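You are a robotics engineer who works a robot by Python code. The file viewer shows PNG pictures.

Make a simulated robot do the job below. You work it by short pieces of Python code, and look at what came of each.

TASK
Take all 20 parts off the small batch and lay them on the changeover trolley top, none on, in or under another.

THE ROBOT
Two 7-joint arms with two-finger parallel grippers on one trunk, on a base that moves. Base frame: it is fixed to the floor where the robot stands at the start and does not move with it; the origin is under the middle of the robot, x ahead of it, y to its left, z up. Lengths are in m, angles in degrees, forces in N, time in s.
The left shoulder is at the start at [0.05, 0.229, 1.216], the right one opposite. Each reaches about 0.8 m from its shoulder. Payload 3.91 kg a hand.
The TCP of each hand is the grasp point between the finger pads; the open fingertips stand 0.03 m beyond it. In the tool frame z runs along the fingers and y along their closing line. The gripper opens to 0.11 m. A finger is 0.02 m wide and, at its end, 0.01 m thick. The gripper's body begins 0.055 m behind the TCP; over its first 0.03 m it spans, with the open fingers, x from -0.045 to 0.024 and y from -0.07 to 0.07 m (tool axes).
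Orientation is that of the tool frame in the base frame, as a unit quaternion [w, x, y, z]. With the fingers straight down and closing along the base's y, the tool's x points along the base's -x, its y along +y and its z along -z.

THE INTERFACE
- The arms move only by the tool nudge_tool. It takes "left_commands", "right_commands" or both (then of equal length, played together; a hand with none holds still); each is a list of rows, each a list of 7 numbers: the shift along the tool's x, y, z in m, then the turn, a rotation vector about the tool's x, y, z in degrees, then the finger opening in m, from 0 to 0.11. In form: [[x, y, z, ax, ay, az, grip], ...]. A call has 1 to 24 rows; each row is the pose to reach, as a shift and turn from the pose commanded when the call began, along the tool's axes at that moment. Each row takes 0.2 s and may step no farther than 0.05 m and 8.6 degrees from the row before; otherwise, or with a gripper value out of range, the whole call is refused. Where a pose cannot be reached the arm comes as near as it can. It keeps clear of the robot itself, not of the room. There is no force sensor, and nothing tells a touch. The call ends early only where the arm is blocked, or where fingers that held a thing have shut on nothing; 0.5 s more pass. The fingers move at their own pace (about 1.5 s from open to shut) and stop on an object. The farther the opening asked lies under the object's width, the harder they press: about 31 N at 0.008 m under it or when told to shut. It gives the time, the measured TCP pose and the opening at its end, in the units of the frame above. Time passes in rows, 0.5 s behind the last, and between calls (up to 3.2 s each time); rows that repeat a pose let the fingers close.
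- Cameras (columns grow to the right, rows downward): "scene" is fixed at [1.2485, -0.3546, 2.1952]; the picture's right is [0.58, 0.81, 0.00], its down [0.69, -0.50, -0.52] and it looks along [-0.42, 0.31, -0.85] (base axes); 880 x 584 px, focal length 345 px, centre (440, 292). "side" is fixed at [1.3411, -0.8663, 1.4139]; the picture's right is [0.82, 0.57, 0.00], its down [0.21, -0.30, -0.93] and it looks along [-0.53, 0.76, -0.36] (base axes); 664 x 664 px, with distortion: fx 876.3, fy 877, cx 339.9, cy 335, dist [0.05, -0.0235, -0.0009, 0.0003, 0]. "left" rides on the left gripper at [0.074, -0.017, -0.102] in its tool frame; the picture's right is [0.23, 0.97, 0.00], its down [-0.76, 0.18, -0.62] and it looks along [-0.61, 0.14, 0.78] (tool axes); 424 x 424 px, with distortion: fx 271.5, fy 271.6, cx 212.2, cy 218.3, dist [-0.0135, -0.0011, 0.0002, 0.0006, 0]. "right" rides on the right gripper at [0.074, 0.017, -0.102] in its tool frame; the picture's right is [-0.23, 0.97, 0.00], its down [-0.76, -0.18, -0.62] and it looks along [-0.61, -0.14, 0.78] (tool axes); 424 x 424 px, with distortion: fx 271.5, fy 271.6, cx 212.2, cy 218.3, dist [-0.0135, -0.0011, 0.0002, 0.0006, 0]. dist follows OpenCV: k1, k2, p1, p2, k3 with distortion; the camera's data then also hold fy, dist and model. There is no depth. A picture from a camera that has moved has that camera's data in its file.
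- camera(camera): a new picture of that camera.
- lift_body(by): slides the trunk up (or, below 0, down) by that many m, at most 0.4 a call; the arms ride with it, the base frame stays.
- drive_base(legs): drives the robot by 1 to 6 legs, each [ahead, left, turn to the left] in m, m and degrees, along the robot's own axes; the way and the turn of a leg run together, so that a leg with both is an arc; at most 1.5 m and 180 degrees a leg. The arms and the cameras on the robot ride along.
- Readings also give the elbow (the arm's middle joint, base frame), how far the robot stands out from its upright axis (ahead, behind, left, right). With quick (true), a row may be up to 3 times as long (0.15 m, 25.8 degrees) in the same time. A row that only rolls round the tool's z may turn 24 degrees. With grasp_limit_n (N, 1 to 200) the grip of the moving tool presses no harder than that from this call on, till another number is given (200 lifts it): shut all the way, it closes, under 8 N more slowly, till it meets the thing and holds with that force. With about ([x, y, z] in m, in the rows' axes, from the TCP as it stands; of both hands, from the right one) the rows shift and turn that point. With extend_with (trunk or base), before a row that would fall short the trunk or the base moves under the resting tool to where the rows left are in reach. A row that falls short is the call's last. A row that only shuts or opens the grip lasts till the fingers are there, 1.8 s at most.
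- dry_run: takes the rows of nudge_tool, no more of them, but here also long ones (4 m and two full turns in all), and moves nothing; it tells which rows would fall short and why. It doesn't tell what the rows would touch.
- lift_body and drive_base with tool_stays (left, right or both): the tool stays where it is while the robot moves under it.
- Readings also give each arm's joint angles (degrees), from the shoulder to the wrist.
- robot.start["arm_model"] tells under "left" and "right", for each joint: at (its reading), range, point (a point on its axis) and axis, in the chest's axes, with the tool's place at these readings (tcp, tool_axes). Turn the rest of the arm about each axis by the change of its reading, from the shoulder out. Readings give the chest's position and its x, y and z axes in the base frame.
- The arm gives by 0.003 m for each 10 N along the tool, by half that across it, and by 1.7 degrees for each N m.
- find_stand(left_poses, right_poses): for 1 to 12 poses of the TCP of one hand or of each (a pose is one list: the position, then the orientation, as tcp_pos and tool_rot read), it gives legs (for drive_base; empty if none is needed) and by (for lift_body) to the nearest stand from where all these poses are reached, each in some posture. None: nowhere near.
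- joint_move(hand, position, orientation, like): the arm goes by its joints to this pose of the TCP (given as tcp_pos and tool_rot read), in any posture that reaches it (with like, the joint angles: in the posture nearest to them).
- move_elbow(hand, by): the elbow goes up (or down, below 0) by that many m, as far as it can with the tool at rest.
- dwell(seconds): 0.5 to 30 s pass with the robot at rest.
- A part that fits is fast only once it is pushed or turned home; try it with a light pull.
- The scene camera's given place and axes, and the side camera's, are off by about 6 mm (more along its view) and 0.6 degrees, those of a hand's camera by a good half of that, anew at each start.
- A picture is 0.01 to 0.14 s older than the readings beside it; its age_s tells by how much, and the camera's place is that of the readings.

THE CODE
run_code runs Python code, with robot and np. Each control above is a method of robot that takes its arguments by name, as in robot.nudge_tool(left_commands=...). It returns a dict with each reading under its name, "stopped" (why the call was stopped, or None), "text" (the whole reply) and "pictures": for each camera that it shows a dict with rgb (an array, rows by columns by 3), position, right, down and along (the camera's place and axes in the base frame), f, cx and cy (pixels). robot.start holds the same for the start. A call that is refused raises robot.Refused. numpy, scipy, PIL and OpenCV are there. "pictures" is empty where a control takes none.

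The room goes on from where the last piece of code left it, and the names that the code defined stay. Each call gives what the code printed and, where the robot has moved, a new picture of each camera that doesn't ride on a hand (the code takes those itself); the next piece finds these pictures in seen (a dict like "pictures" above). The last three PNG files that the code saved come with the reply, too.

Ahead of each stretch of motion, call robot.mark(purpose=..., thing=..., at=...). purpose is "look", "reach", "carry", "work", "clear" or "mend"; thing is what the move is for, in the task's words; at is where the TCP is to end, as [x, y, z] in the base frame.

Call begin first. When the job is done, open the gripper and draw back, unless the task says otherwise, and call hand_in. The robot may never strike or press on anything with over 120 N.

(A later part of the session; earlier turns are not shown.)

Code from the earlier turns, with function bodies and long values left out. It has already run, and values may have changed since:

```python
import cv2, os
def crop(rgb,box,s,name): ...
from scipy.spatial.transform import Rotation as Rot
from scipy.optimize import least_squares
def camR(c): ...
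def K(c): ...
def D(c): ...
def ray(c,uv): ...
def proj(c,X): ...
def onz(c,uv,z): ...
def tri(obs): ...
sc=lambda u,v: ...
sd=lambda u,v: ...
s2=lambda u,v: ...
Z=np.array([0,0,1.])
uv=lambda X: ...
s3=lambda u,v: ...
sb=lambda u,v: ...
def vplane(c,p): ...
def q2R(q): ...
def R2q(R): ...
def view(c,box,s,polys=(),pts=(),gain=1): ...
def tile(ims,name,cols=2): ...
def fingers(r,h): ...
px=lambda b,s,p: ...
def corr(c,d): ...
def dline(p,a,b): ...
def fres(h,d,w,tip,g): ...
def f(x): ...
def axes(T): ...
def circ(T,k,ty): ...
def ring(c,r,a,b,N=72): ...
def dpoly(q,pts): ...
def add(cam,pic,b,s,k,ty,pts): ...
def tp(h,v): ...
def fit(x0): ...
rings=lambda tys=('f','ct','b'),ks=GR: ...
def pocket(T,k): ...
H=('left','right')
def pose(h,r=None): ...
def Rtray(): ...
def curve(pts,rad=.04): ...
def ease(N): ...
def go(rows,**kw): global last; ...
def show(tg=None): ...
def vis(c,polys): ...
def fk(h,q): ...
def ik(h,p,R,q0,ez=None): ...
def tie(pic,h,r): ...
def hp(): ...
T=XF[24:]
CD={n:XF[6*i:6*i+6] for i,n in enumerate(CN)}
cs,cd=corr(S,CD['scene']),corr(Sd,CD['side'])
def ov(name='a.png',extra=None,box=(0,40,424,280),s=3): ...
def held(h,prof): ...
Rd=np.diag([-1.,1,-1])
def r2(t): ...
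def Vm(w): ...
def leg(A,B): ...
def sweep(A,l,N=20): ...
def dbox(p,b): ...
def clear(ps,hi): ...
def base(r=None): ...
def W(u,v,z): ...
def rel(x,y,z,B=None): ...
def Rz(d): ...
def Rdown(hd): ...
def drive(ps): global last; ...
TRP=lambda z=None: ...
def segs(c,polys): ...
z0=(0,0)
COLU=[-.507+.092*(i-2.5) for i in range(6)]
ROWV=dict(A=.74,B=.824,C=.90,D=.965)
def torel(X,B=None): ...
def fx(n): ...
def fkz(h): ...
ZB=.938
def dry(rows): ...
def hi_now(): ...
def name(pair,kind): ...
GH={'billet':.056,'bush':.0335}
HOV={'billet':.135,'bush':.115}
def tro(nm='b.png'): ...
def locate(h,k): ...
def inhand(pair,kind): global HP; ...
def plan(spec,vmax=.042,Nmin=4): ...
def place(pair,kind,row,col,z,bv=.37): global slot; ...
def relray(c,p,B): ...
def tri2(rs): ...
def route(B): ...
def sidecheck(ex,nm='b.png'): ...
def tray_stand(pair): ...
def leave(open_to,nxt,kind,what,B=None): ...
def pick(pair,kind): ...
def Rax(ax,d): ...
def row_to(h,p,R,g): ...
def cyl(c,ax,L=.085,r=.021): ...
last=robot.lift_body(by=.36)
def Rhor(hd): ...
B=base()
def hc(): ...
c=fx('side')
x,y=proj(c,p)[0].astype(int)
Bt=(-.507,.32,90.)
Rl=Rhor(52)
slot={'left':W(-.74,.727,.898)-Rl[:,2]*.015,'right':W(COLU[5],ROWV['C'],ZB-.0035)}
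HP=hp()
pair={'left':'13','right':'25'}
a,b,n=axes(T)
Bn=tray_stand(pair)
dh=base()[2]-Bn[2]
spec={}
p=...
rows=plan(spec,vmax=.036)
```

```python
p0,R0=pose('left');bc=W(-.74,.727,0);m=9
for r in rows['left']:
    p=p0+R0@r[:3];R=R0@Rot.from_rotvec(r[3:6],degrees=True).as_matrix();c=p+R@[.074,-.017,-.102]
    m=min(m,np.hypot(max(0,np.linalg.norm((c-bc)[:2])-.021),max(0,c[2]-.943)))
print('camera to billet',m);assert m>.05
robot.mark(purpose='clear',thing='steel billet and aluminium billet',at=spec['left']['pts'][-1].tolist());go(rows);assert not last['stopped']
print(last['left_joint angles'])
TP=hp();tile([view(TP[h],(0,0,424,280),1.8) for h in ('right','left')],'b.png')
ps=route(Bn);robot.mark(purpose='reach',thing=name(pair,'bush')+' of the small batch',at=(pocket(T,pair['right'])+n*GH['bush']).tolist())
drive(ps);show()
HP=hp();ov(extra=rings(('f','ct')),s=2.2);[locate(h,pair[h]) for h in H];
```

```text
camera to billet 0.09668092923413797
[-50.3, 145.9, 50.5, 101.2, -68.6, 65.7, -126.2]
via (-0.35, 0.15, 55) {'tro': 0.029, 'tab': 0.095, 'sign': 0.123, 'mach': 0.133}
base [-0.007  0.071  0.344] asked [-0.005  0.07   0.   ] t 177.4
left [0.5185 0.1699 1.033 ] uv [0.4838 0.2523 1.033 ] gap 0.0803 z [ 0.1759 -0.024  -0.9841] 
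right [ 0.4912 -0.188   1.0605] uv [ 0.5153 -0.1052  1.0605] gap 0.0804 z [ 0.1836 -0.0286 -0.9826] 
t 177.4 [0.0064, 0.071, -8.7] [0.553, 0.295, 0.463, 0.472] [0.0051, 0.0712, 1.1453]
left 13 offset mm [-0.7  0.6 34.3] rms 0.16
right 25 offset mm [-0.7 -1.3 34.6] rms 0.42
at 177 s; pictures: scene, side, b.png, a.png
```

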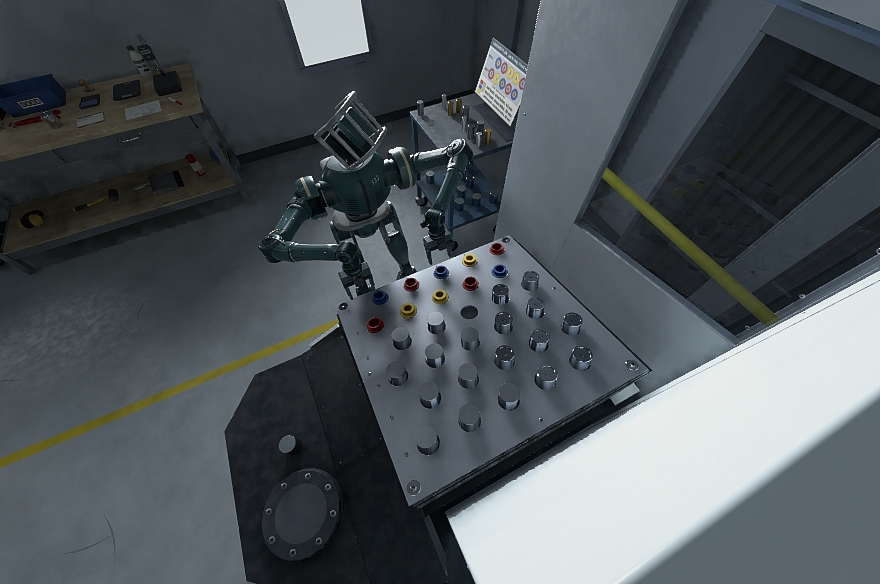

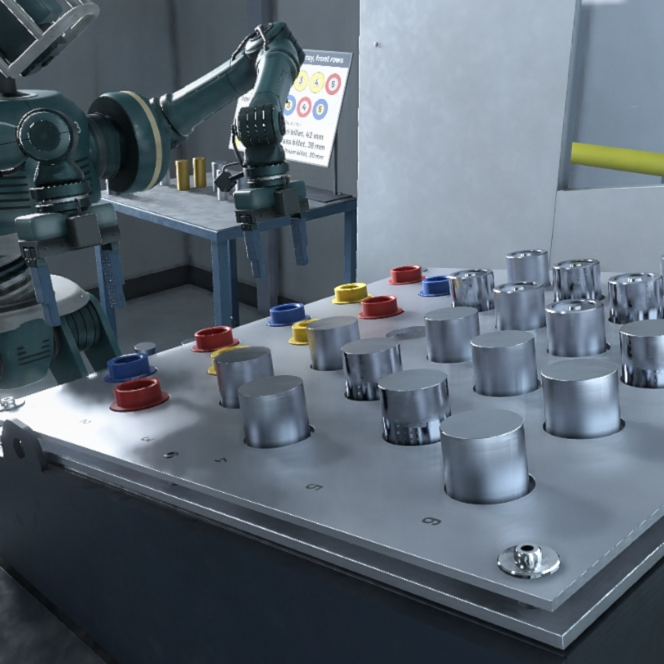

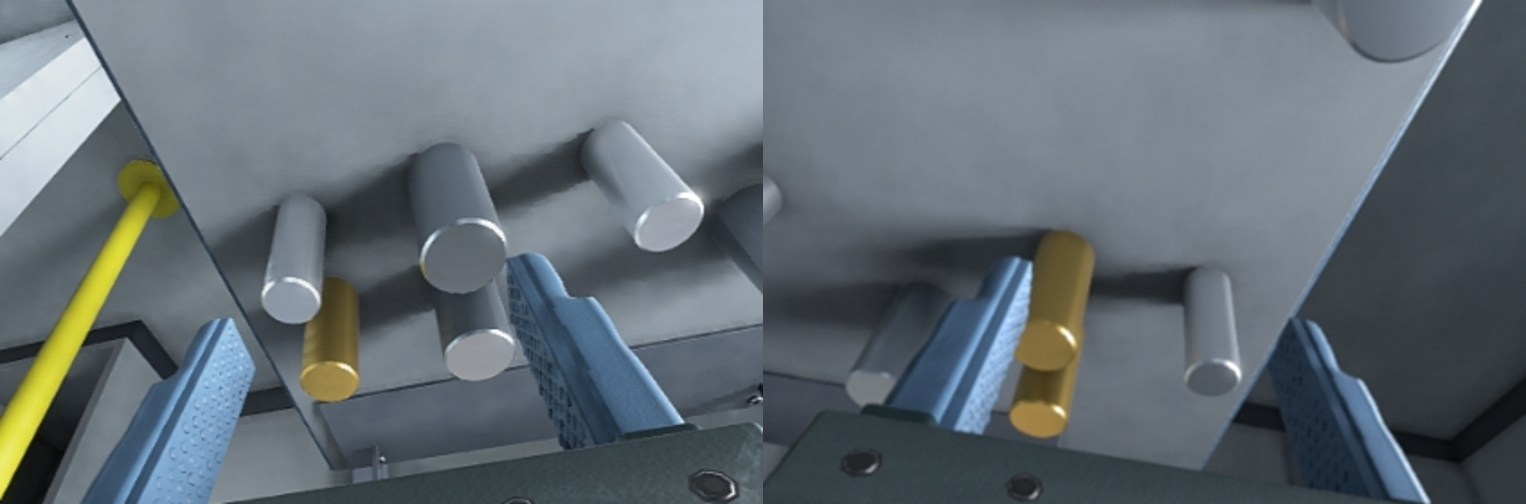

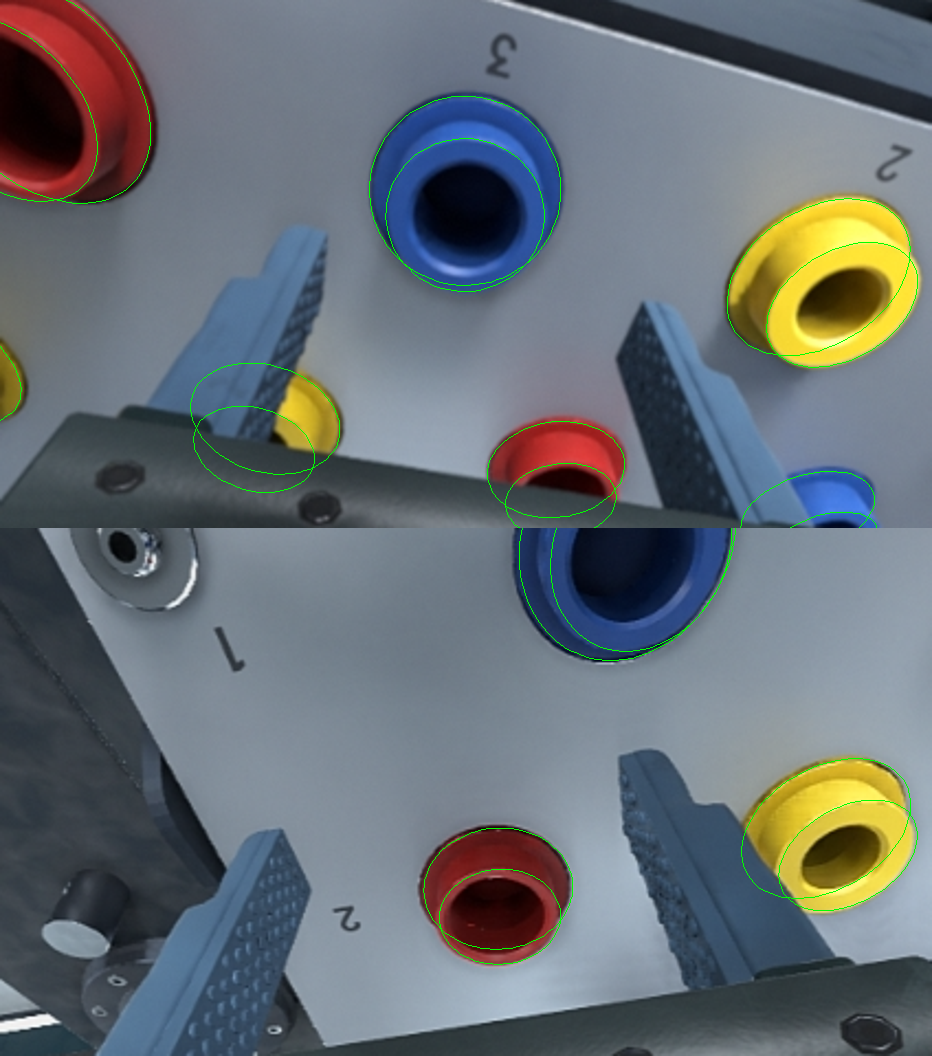

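```python
tg={h:pocket(T,pair[h])+n*.095 for h in H}
d=robot.dry_run(left_commands=plan({'left':dict(pts=[pocket(T,'13')+n*.033],R=Rtray(),grip=.08)})['left'])['text'];print('direct:',d[:140])
rows=plan({'left':dict(pts=[rel(.22,.46,1.0),tg['left']+n*.02,tg['left']],R=Rtray(),grip=.08,rad=[.04,.03]),'right':dict(pts=[tg['right']],R=Rtray(),grip=.08)},vmax=.046)
dry(rows);robot.mark(purpose='mend',thing='left arm posture, to reach the blue bush',at=tg['left'].tolist());go(rows);show(tg);print(last['left_joint angles'])
HP=hp();ov(extra=rings(('f','ct')),s=2.2);[locate(h,pair[h]) for h in H];
```

```text
direct: every row is in reach
left [0.5246 0.1622 1.0203] uv [0.4911 0.2457 1.0203] gap 0.0803 z [ 0.1835 -0.0292 -0.9826] err [ 0.8 -2.8  0. ]
right [ 0.5863 -0.2067  1.044 ] uv [ 0.6122 -0.1082  1.044 ] gap 0.0804 z [ 0.1815 -0.0292 -0.983 ] err [-1.   0.6 -0.1]
t 182.4 [0.0066, 0.0706, -8.7] [0.652, 0.295, 0.469, 0.409] [0.0056, 0.0707, 1.145]
[-56.3, 144.4, 56.2, 100.6, -74.2, 67.9, -124.2]
left 13 offset mm [ 0.  -1.2 34.4] rms 0.15
right 25 offset mm [-1.3 -0.2 34.8] rms 0.31
at 182 s; pictures: scene, side, a.png
```

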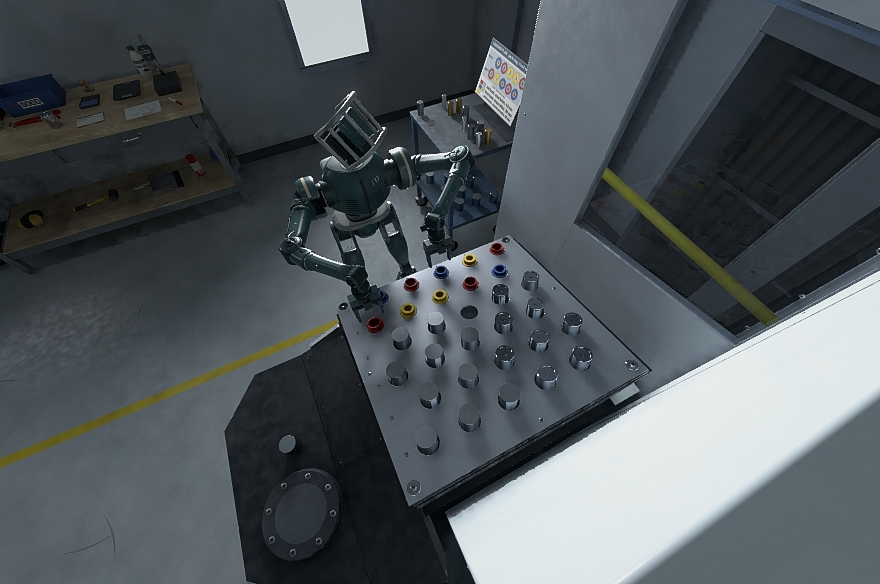

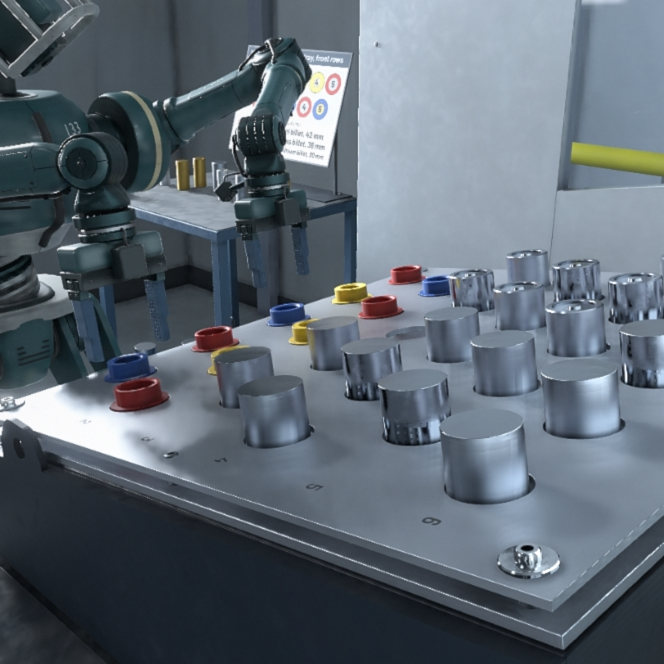

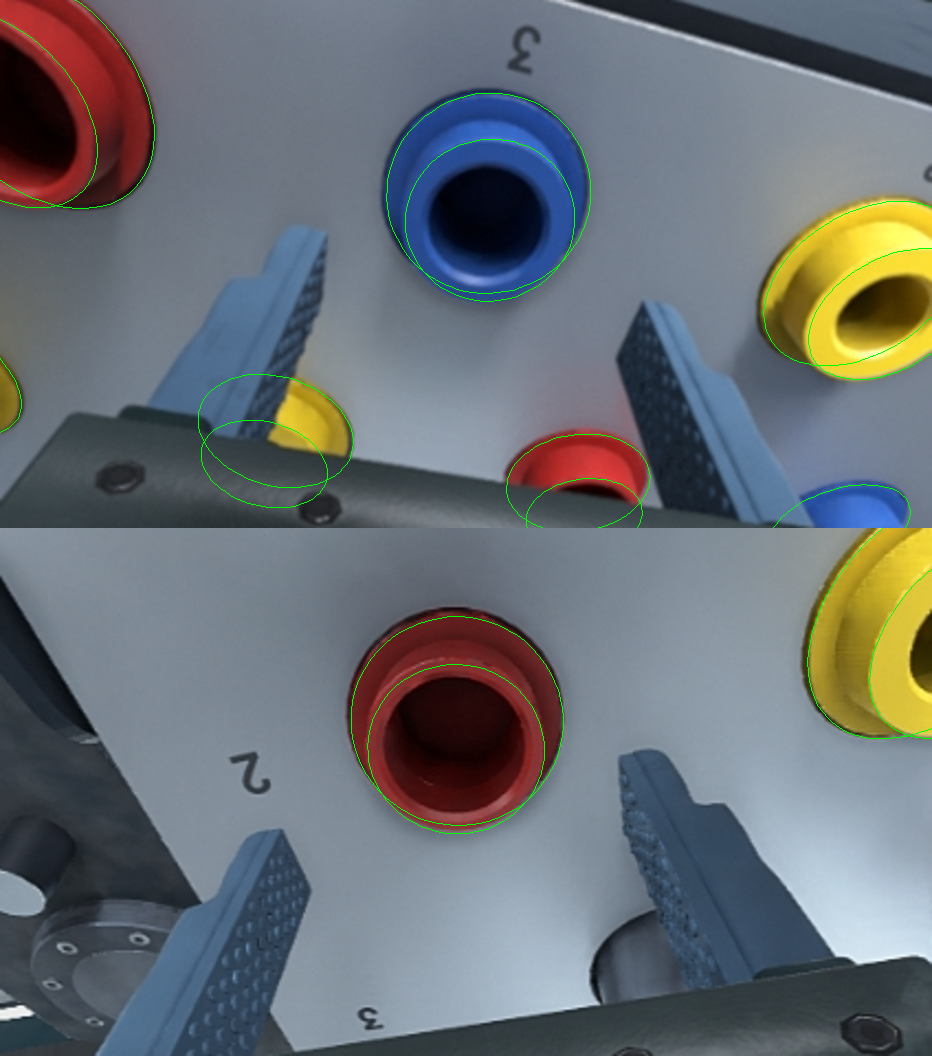

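```python
tg={h:locate(h,pair[h])+n*GH['bush'] for h in H}
rows=plan({h:dict(pts=[tg[h]+n*.04,tg[h]],R=Rtray(),grip=.075,r1=.03,rad=.02,soft=(.015,1.7)) for h in H},vmax=.018)
for h in H: rows[h].append(rows[h][-1][:6]+[0.0])
dry(rows);robot.mark(purpose='reach',thing=name(pair,'bush')+' of the small batch',at=tg['right'].tolist());go(rows);show(tg);print(last['left_joint angles'])
ex=inhand(pair,'bush');sidecheck(ex,'c.png');os.replace('a.png','d.png')
assert not last['stopped'] and all(abs(last[h+'_finger_gap']-.054)<.004 for h in H)
robot.mark(purpose='carry',thing=name(pair,'bush')+' to the changeover trolley top',at=(tg['right']+n*.08).tolist())
go({h:[[0,0,-z,0,0,0,0] for z in(.002,.007,.014,.022,.032,.047,.064,.075,.08)] for h in H});show()
ex=inhand(pair,'bush');sidecheck(ex)
```

```text
left 13 offset mm [ 0.  -1.2 34.4] rms 0.15
right 25 offset mm [-1.3 -0.2 34.8] rms 0.31
left [0.5348 0.1642 0.9601] uv [0.5008 0.2493 0.9601] gap 0.0534 z [ 0.1886 -0.0361 -0.9814] err [-0.3  2.3  0.2]
right [ 0.5978 -0.2098  0.9842] uv [ 0.624  -0.1093  0.9842] gap 0.0531 z [ 0.1906 -0.0361 -0.981 ] err [ 0.3 -0.6  0.7]
t 185.1 [0.0066, 0.0707, -8.7] [0.663, 0.295, 0.465, 0.404] [0.0056, 0.0707, 1.1449]
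[-63.0, 145.3, 53.5, 99.5, -80.1, 61.3, -122.7]
left [0.5196 0.1675 1.0402] uv [0.4853 0.2501 1.0402] gap 0.0534 z [ 0.1867 -0.036  -0.9818] 
right [ 0.5829 -0.2064  1.0635] uv [ 0.6088 -0.1084  1.0635] gap 0.0531 z [ 0.1906 -0.0361 -0.981 ] 
t 187.4 [0.0066, 0.0706, -8.7] [0.648, 0.295, 0.473, 0.411] [0.005, 0.0706, 1.1446]
at 187 s; pictures: scene, side, c.png, a.png, b.png
```

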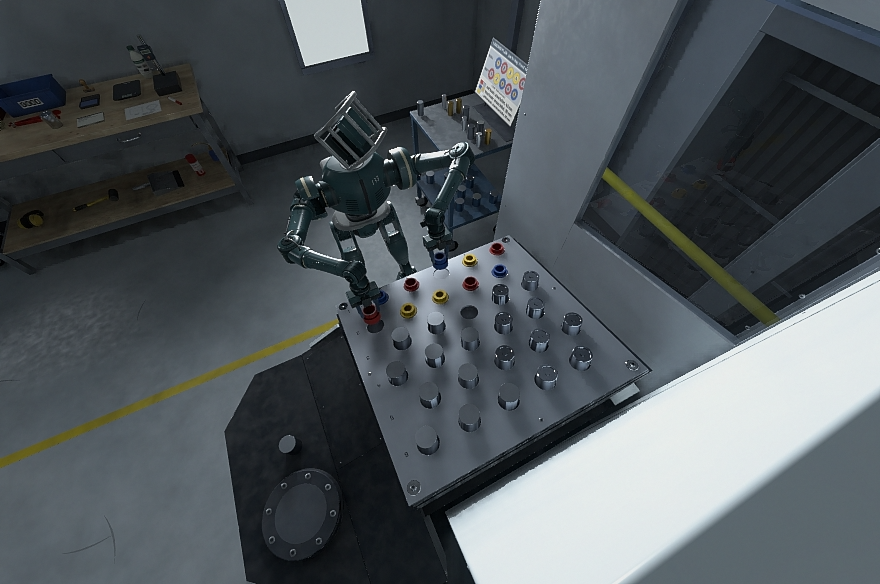

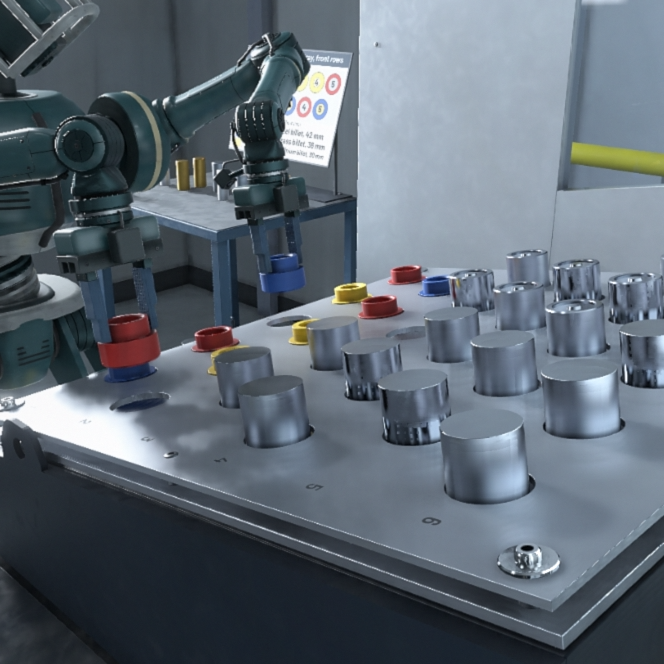

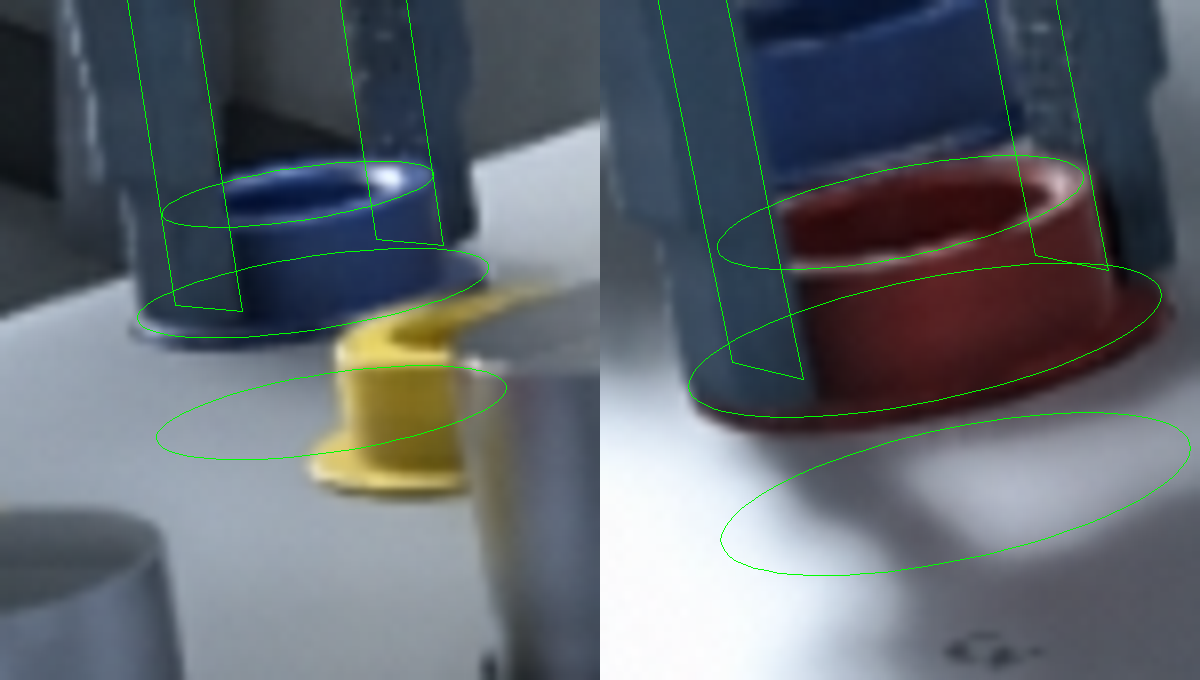

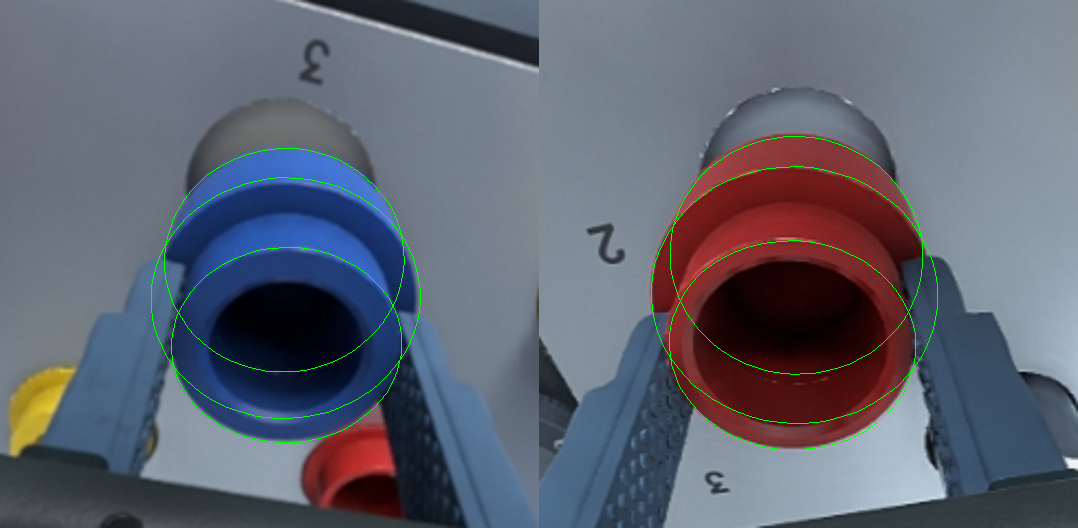

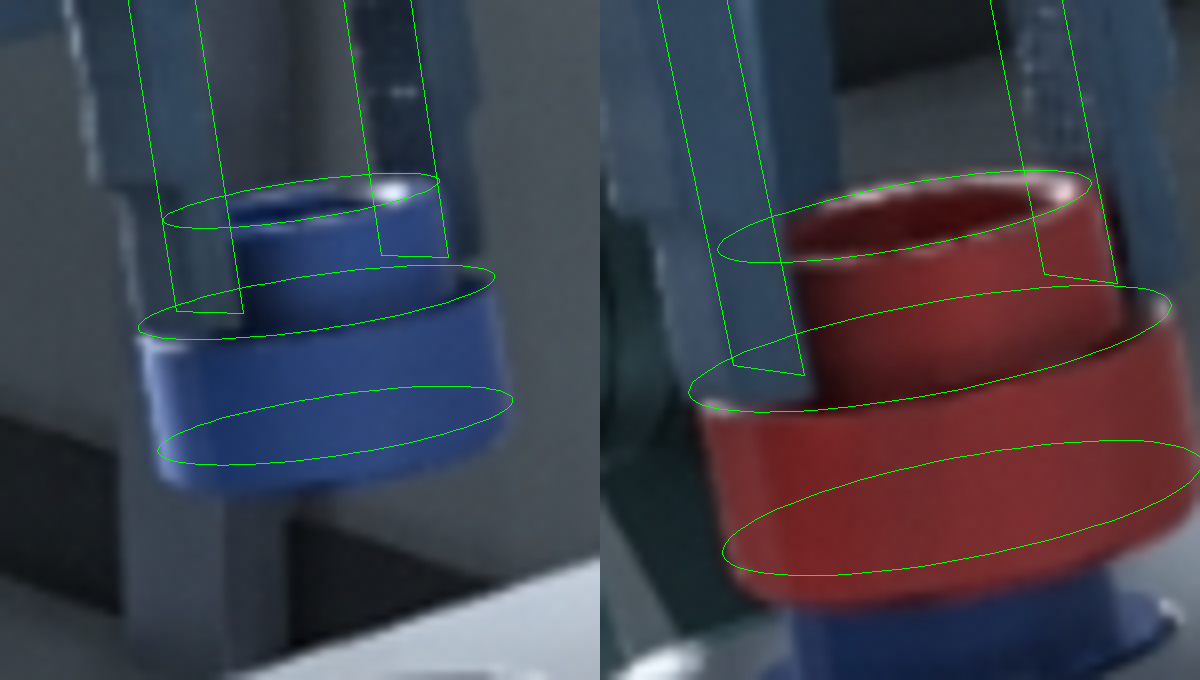

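```python
ZU=.9205;Bq=base()
rows=plan({'left':dict(pts=[rel(.36,.31,1.09),rel(.22,.45,.97)],R=Rdown(Bq[2]),grip=0,rad=.08,r1=.2),'right':dict(pts=[rel(.47,-.138,1.06)],R=Rdown(Bq[2]),grip=0)},vmax=.042)
dry(rows);go(rows);show();print(last['left_joint angles'],torel(np.array(last['left_elbow'])))
for via in [[(.30,.25,.97),(.545,.14,.99)],[(.30,.30,.96),(.42,.14,.98),(.545,.14,.99)]]:
    r_=plan({'left':dict(pts=[rel(*v) for v in via]+[rel(.545,.14,.9185)],R=Rdown(Bq[2]),grip=0,rad=.05,soft=(.008,3))},vmax=.042)
    print(len(r_['left']),robot.dry_run(left_commands=r_['left'])['text'][:150])
```

```text
left [0.2927 0.4802 0.9695] uv [0.2103 0.5216 0.9695] gap 0.0534 z [ 0.002  -0.0002 -1.    ] 
right [ 0.4471 -0.1392  1.0589] uv [ 0.4638 -0.0643  1.0589] gap 0.0531 z [ 0.0022  0.0018 -1.    ] 
t 190.3 [0.0066, 0.0706, -8.7] [0.516, 0.295, 0.566, 0.452] [0.0061, 0.0709, 1.1449]
[-49.9, 59.2, 67.0, 133.5, -96.1, 112.3, -164.6] [-0.0561  0.5037  1.0485]
17 left hand would fall short: row 12, 13, 14, 15, 16, 17 (row 12: joint 1, 2 at its end (1 is at the shoulder); short by 0.013 m and 0.0 degrees; anothe
17 left hand would fall short: row 12, 13, 14, 15, 16, 17 (row 12: joint 1, 2 at its end (1 is at the shoulder); short by 0.035 m and 0.0 degrees; anothe
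at 190 s; pictures: scene, side
```

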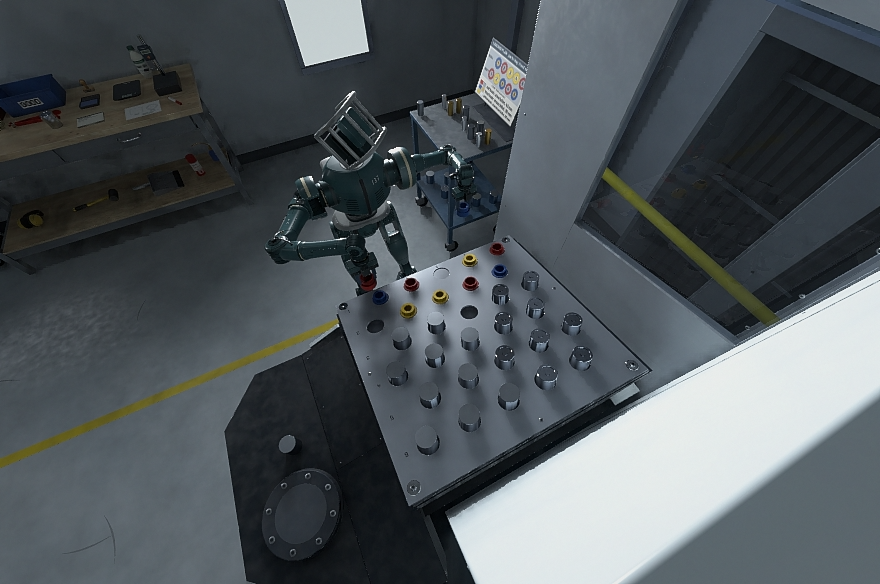

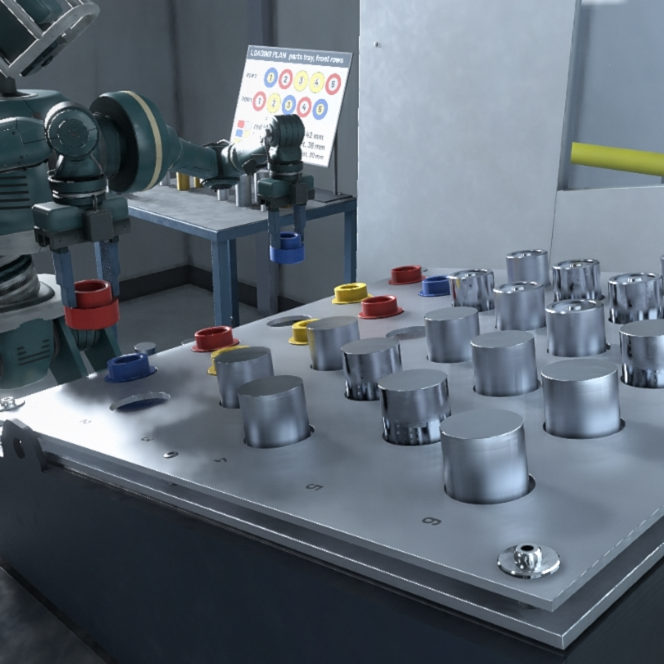

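```python
C0=np.array([0,0,1.145]);q0=np.array(last['left_joint angles'])
for via in [(.34,.42,.92),(.40,.45,.97),(.42,.45,.92),(.36,.42,.85),(.42,.42,.86),(.45,.48,.9),(.34,.36,.82)]:
    pts=[via,(.50,.2,1.04)]
    r_=plan({'left':dict(pts=[rel(*v) for v in pts]+[rel(.56,.14,.9185)],R=Rdown(Bq[2]),grip=0,rad=.06)},vmax=.045)
    q=q0.copy();c,s=curve([fk('left',q)[0]+C0]+pts,.06);j2=[]
    for t in np.linspace(0,1,25):
        q,err=ik('left',np.array([np.interp(t*s[-1],s,c[:,i]) for i in range(3)])-C0,Rd,q);j2.append(q[1])
    print(via,len(r_['left']),'j2max',round(max(j2)),q.round(0),robot.dry_run(left_commands=r_['left'])['text'][:90])
```

```text
(0.34, 0.42, 0.92) 15 j2max 143 [ -60.  143.   61.   90.  -66.   81. -134.] left hand would fall short: row 12, 13, 14, 15 (row 12: joint 1, 2 at its end (1 is at the
(0.4, 0.45, 0.97) 16 j2max 143 [ -61.  143.   63.   90.  -67.   82. -134.] left hand would fall short: row 13, 14, 15, 16 (row 13: joint 1, 2 at its end (1 is at the
(0.42, 0.45, 0.92) 16 j2max 143 [ -60.  143.   61.   90.  -66.   81. -134.] left hand would fall short: row 13, 14, 15, 16 (row 13: joint 1, 2 at its end (1 is at the
(0.36, 0.42, 0.85) 17 j2max 144 [ -58.  144.   59.   90.  -64.   80. -135.] left hand would fall short: row 14, 15, 16, 17 (row 14: joint 1, 2 at its end (1 is at the
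(0.42, 0.42, 0.86) 17 j2max 144 [ -58.  144.   59.   90.  -65.   80. -135.] left hand would fall short: row 14, 15, 16, 17 (row 14: joint 1, 2 at its end (1 is at the
(0.45, 0.48, 0.9) 18 j2max 144 [ -59.  144.   60.   90.  -65.   81. -135.] left hand would fall short: row 15, 16, 17, 18 (row 15: joint 1, 2 at its end (1 is at the
(0.34, 0.36, 0.82) 17 j2max 144 [ -58.  144.   59.   90.  -64.   80. -135.] left hand would fall short: row 14, 15, 16, 17 (row 14: joint 1, 2 at its end (1 is at the
at 190 s; pictures: scene, side
```

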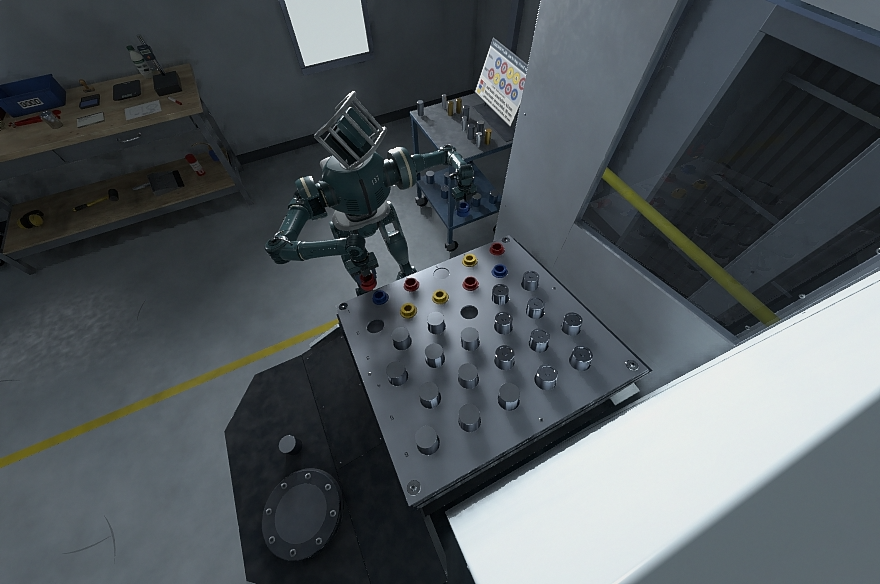

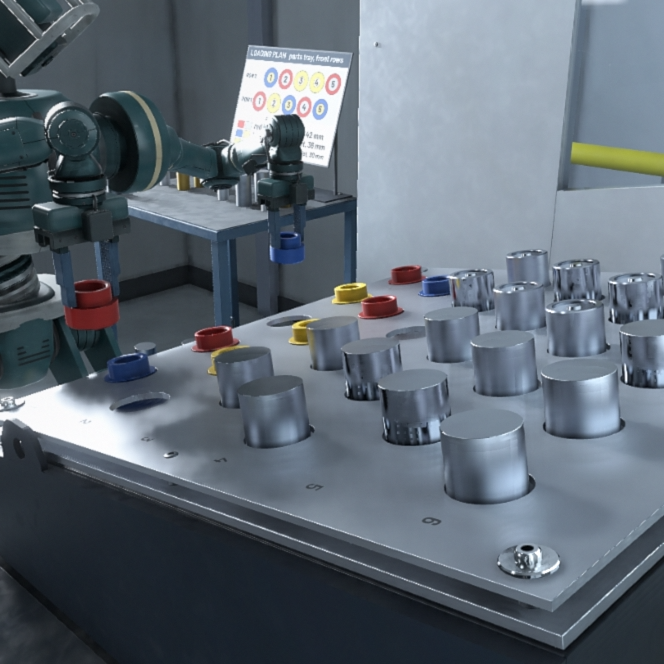

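```python
robot.mark(purpose='carry',thing=name(pair,'bush')+' to the changeover trolley top',at=W(COLU[0],ROWV['B'],ZU).tolist())
drive([(-.28,.05,10)]);assert not last['stopped']
q0=np.array(last['left_joint angles']);p0=fk('left',q0)[0]+C0
for e,ez in [((.47,.16,1.06),.02),((.45,.22,1.05),.02),((.42,.28,1.04),.0),((.40,.33,1.03),-.02)]:
    e=np.array(e);q,err=ik('left',e-C0,Rd,np.array([92,45,-87,110,-90,88,-127.]),ez)
    tr=[fk('left',q0+(q-q0)*t) for t in np.linspace(0,1,21)];X=np.array([t[0]+C0 for t in tr])
    d=e-p0;tt=np.clip((X-p0)@d/(d@d),0,1);dev=np.linalg.norm(X-p0-np.outer(tt,d),axis=1)
    print(e,q.round(0),'dev',dev.max().round(3),'zmin',X[:,2].min().round(3),'tilt',max(np.degrees(np.arccos(min(1,-t[1][2,2]))) for t in tr).round(0))
    try:
        last=robot.joint_move(hand='left',position=rel(*e).tolist(),orientation=[float(x) for x in R2q(Rdown(base()[2]))],like=q.tolist());print(last['stopped'],last['left_joint angles']);break
    except robot.Refused as ex_: print('refused',ex_)
show();ex=inhand(pair,'bush')
```

```text
base [-0.283  0.049  9.904] asked [-0.28  0.05 10.  ] t 192.6
[0.47 0.16 1.06] [  93.   37.  -75.   96.  -86.  106. -120.] dev 0.074 zmin 0.932 tilt 30.0
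None [92.7, 36.6, -74.7, 95.5, -86.0, 106.6, -120.4]
left [0.1973 0.2582 1.0592] uv [0.1525 0.287  1.0592] gap 0.0533 z [-0.002 -0.002 -1.   ] 
right [ 0.1999 -0.0385  1.0587] uv [ 0.2035 -0.0053  1.0587] gap 0.0531 z [ 0.002  0.004 -1.   ] 
t 198.4 [-0.2734, 0.0962, 0.4] [0.518, 0.295, 0.467, 0.452] [-0.2717, 0.0949, 1.1459]
at 198 s; pictures: scene, side, a.png
```

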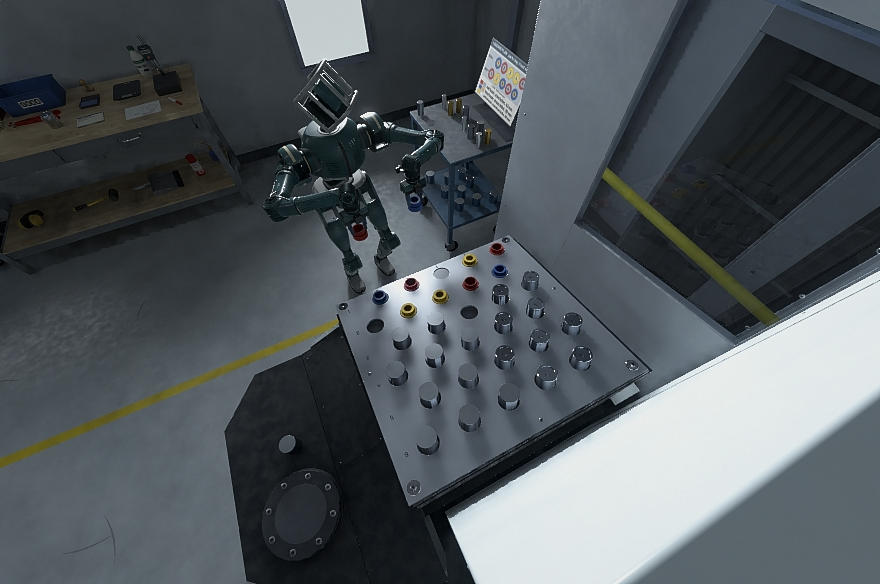

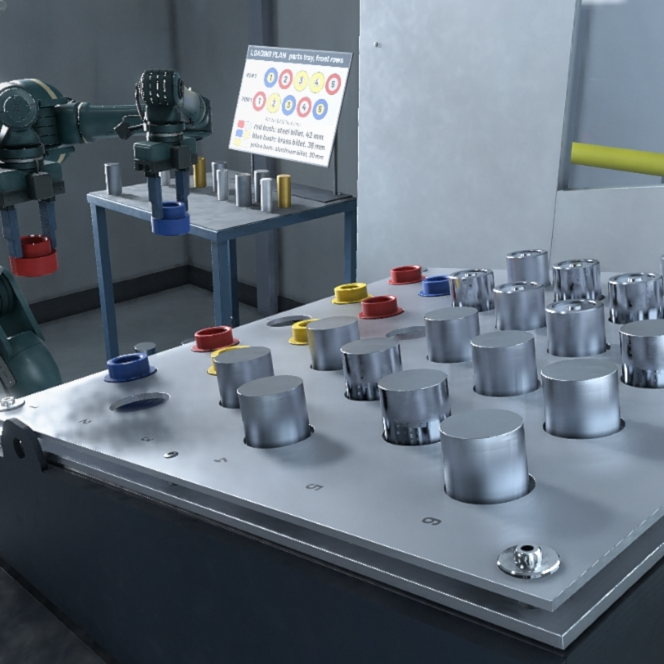

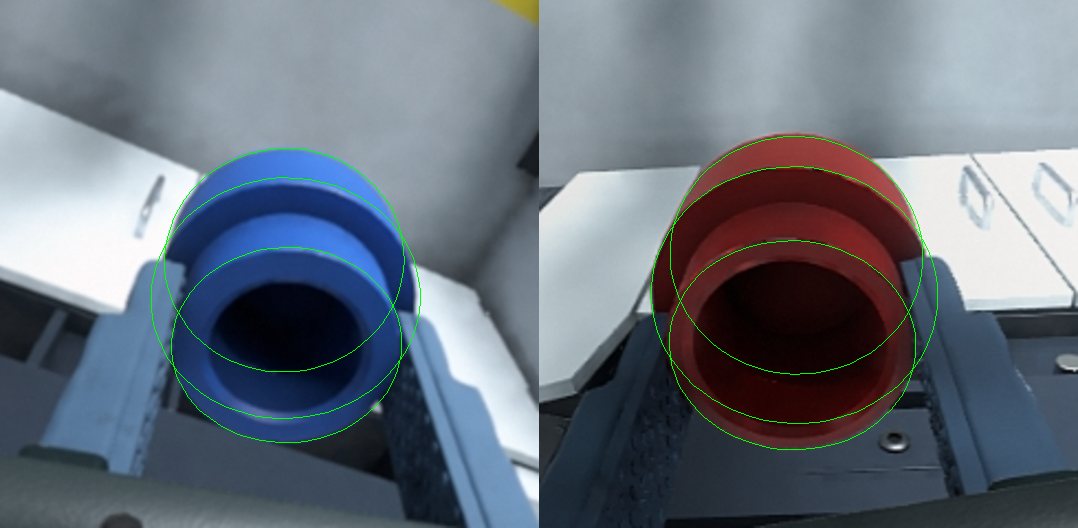

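```python
def place(pair,kind,row,col,z,bv=.28,direct=False):
    global slot
    slot={'left':W(COLU[col],ROWV[row],z['left']),'right':W(COLU[col+3],ROWV[row],z['right'])}
    B=(float(np.clip((COLU[col]+COLU[col+3])/2,-.56,-.44)),bv,90.)
    if direct: print(clear([base(),B],hi_now()))
    ps=[B] if direct else route(B);robot.mark(purpose='carry',thing=name(pair,kind)+' to the changeover trolley top',at=slot['right'].tolist())
    g0={h:last[h+'_finger_gap'] for h in H};drive(ps)
    assert not last['stopped'] and all(abs(last[h+'_finger_gap']-g0[h])<.002 for h in H)
    rows=plan({h:dict(pts=[slot[h]+Z*.115,slot[h]],R=Rdown(90),grip=0,rad=.04,r1=.04,soft=(.008,3)) for h in H},vmax=.032)
    dry(rows);go(rows);show(slot)
place(pair,'bush','B',0,{h:ZU-.001 for h in H},direct=True)
inhand(pair,'bush');tro()
```

```text
{'tro': 0.07, 'tab': 0.374, 'sign': 0.198, 'mach': 0.201}
STOPPED time: 202.7
left_tcp_pos: [-0.4084, 0.842, 1.0613]
left_tool_rot: [0.0, -0.556, 0.831, -0.001]
left_finger_gap: 0.0
left_joint angles: [92.7, 36.7, -74.5, 95.6, -85.9, 106.6, -120.1]
left_elbow: [-0.69, 0.7833, 1.1627]
right_tcp_pos: [-0.1328, 0.7264, 1.0592]
right_tool_rot: [-0.001, -0.555, 0.832, 0.001]
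right_finger_gap: 0.0531
right_joint angles: [99.5, 34.6, -84.1, 95.0, -81.1, 100.3, -118.4]
right_elbow: [0.038, 0.4859, 1.1905]
trunk travel left (down, up): [-0.365, 0.138]
robot x, y, heading: [-0.4376, 0.3441, 67.8]
stands out: [0.518, 0.295, 0.467, 0.452]
chest position: [-0.4407, 0.3454, 1.145]
chest axes: [[0.3847, 0.923, -0.0001], [-0.923, 0.3847, -0.0001], [0.0, 0.0001, 1.0]]
stopped in leg 1: the held thing left the tool; the commanded pose is now the measured one
base [-0.491  0.269 76.774] asked [-0.56  0.28 90.  ] t 202.7
Traceback (most recent call last):
  File "code67", line 12, in <module>
    place(pair,'bush','B',0,{h:ZU-.001 for h in H},direct=True)
    ~~~~~^^^^^^^^^^^^^^^^^^^^^^^^^^^^^^^^^^^^^^^^^^^^^^^^^^^^^^
  File "code67", line 9, in place
    assert not last['stopped'] and all(abs(last[h+'_finger_gap']-g0[h])<.002 for h in H)
           ^^^^^^^^^^^^^^^^^^^^^^^^^^^^^^^^^^^^^^^^^^^^^^^^^^^^^^^^^^^^^^^^^^^^^^^^^^^^^
AssertionError
at 203 s; pictures: scene, side
```

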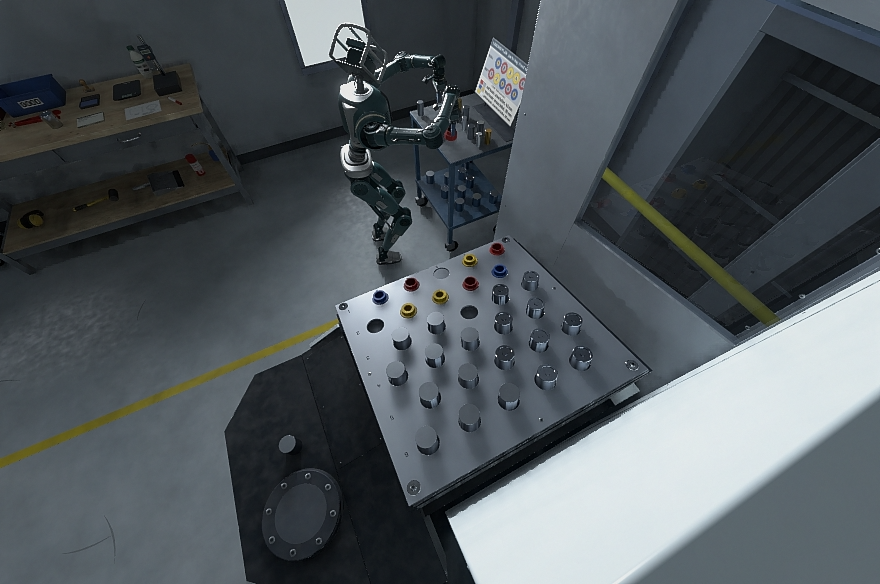

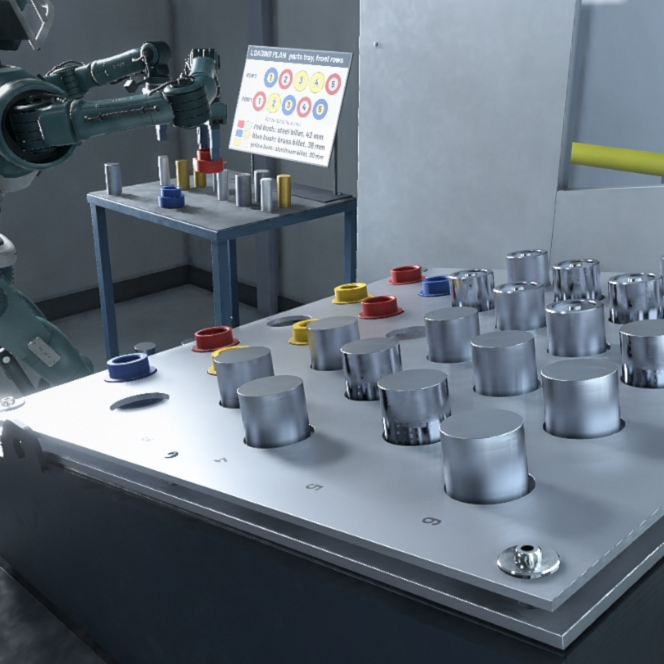

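```python
HP=hp();cL=corr(HP['left'],CD['left']);cR=corr(HP['right'],CD['right'])
tile([view(cR,(0,0,424,280),2),view(cL,(0,0,424,280),2)],'a.png');tro()
print(uv(onz(cd,(172+2.3,205+1.4),.858)))
```

```text
[-0.5039  0.7566  0.858 ]
at 203 s; pictures: a.png, b.png
```

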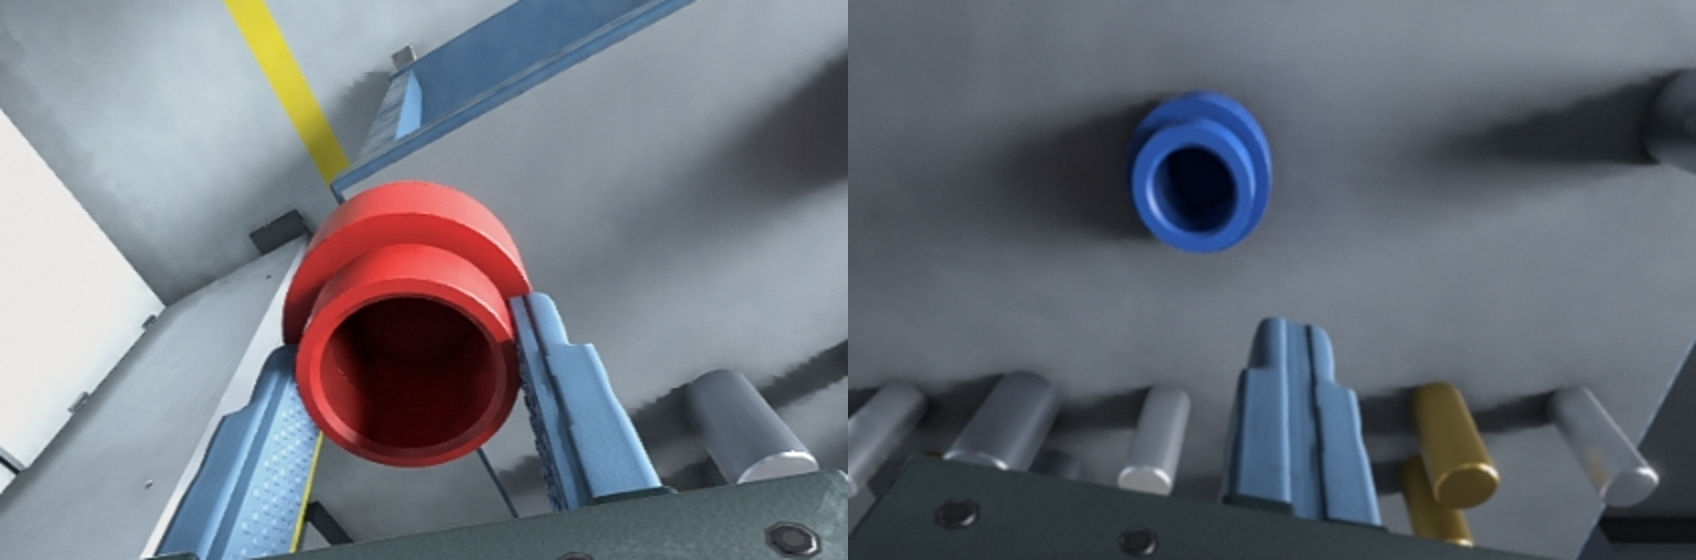

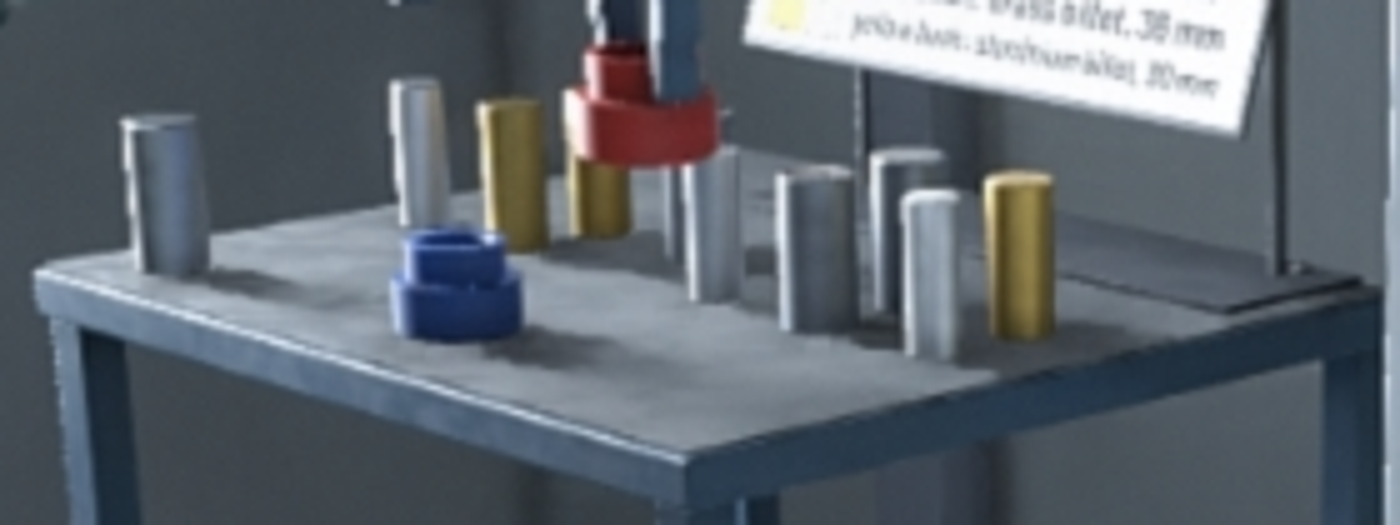

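```python
pts=np.array([onz(cL,px(z0,2,p),.908) for p in[(284,185),(345,123),(408,190),(352,253),(302,143),(390,232)]])
o=least_squares(lambda x:np.linalg.norm(pts[:,:2]-x[:2],axis=1)-x[2],[*pts[:,:2].mean(0),.027]);bb=np.r_[o.x[:2],ZU+.001];print(uv(bb),o.x[2],o.fun)
assert abs(o.x[2]-.027)<.001
sR=W(COLU[5],ROWV['B'],ZU-.001)
rows=plan({'left':dict(pts=[bb+Z*.08,bb],R=Rdown(90),grip=.078,r1=.05,soft=(.015,2)),'right':dict(pts=[sR+Z*.115,sR],R=Rdown(90),grip=0,rad=.04,r1=.06,soft=(.008,3))},vmax=.032)
dry(rows);robot.mark(purpose='mend',thing='blue bush that slipped onto the trolley top',at=bb.tolist());go(rows);show({'left':bb,'right':sR})
inhand(pair,'bush');tro()
```

```text
[-0.4997  0.7525  0.9215] 0.02715488430226062 [ 0.0005  0.0003  0.0007  0.0005 -0.0009 -0.0012]
left [-0.368   0.8227  0.9221] uv [-0.4974  0.7515  0.9221] gap 0.0782 z [ 0.0002  0.0028 -1.    ] err [ 2.1 -1.3  0.6]
right [-0.1374  0.8579  0.9206] uv [-0.2757  0.8239  0.9206] gap 0.0531 z [ 0.0031  0.0026 -1.    ] err [ 1.3 -0.3  1.1]
t 205.4 [-0.4376, 0.3441, 67.8] [0.637, 0.295, 0.439, 0.335] [-0.4401, 0.3454, 1.1435]
at 205 s; pictures: scene, side, a.png, b.png
```

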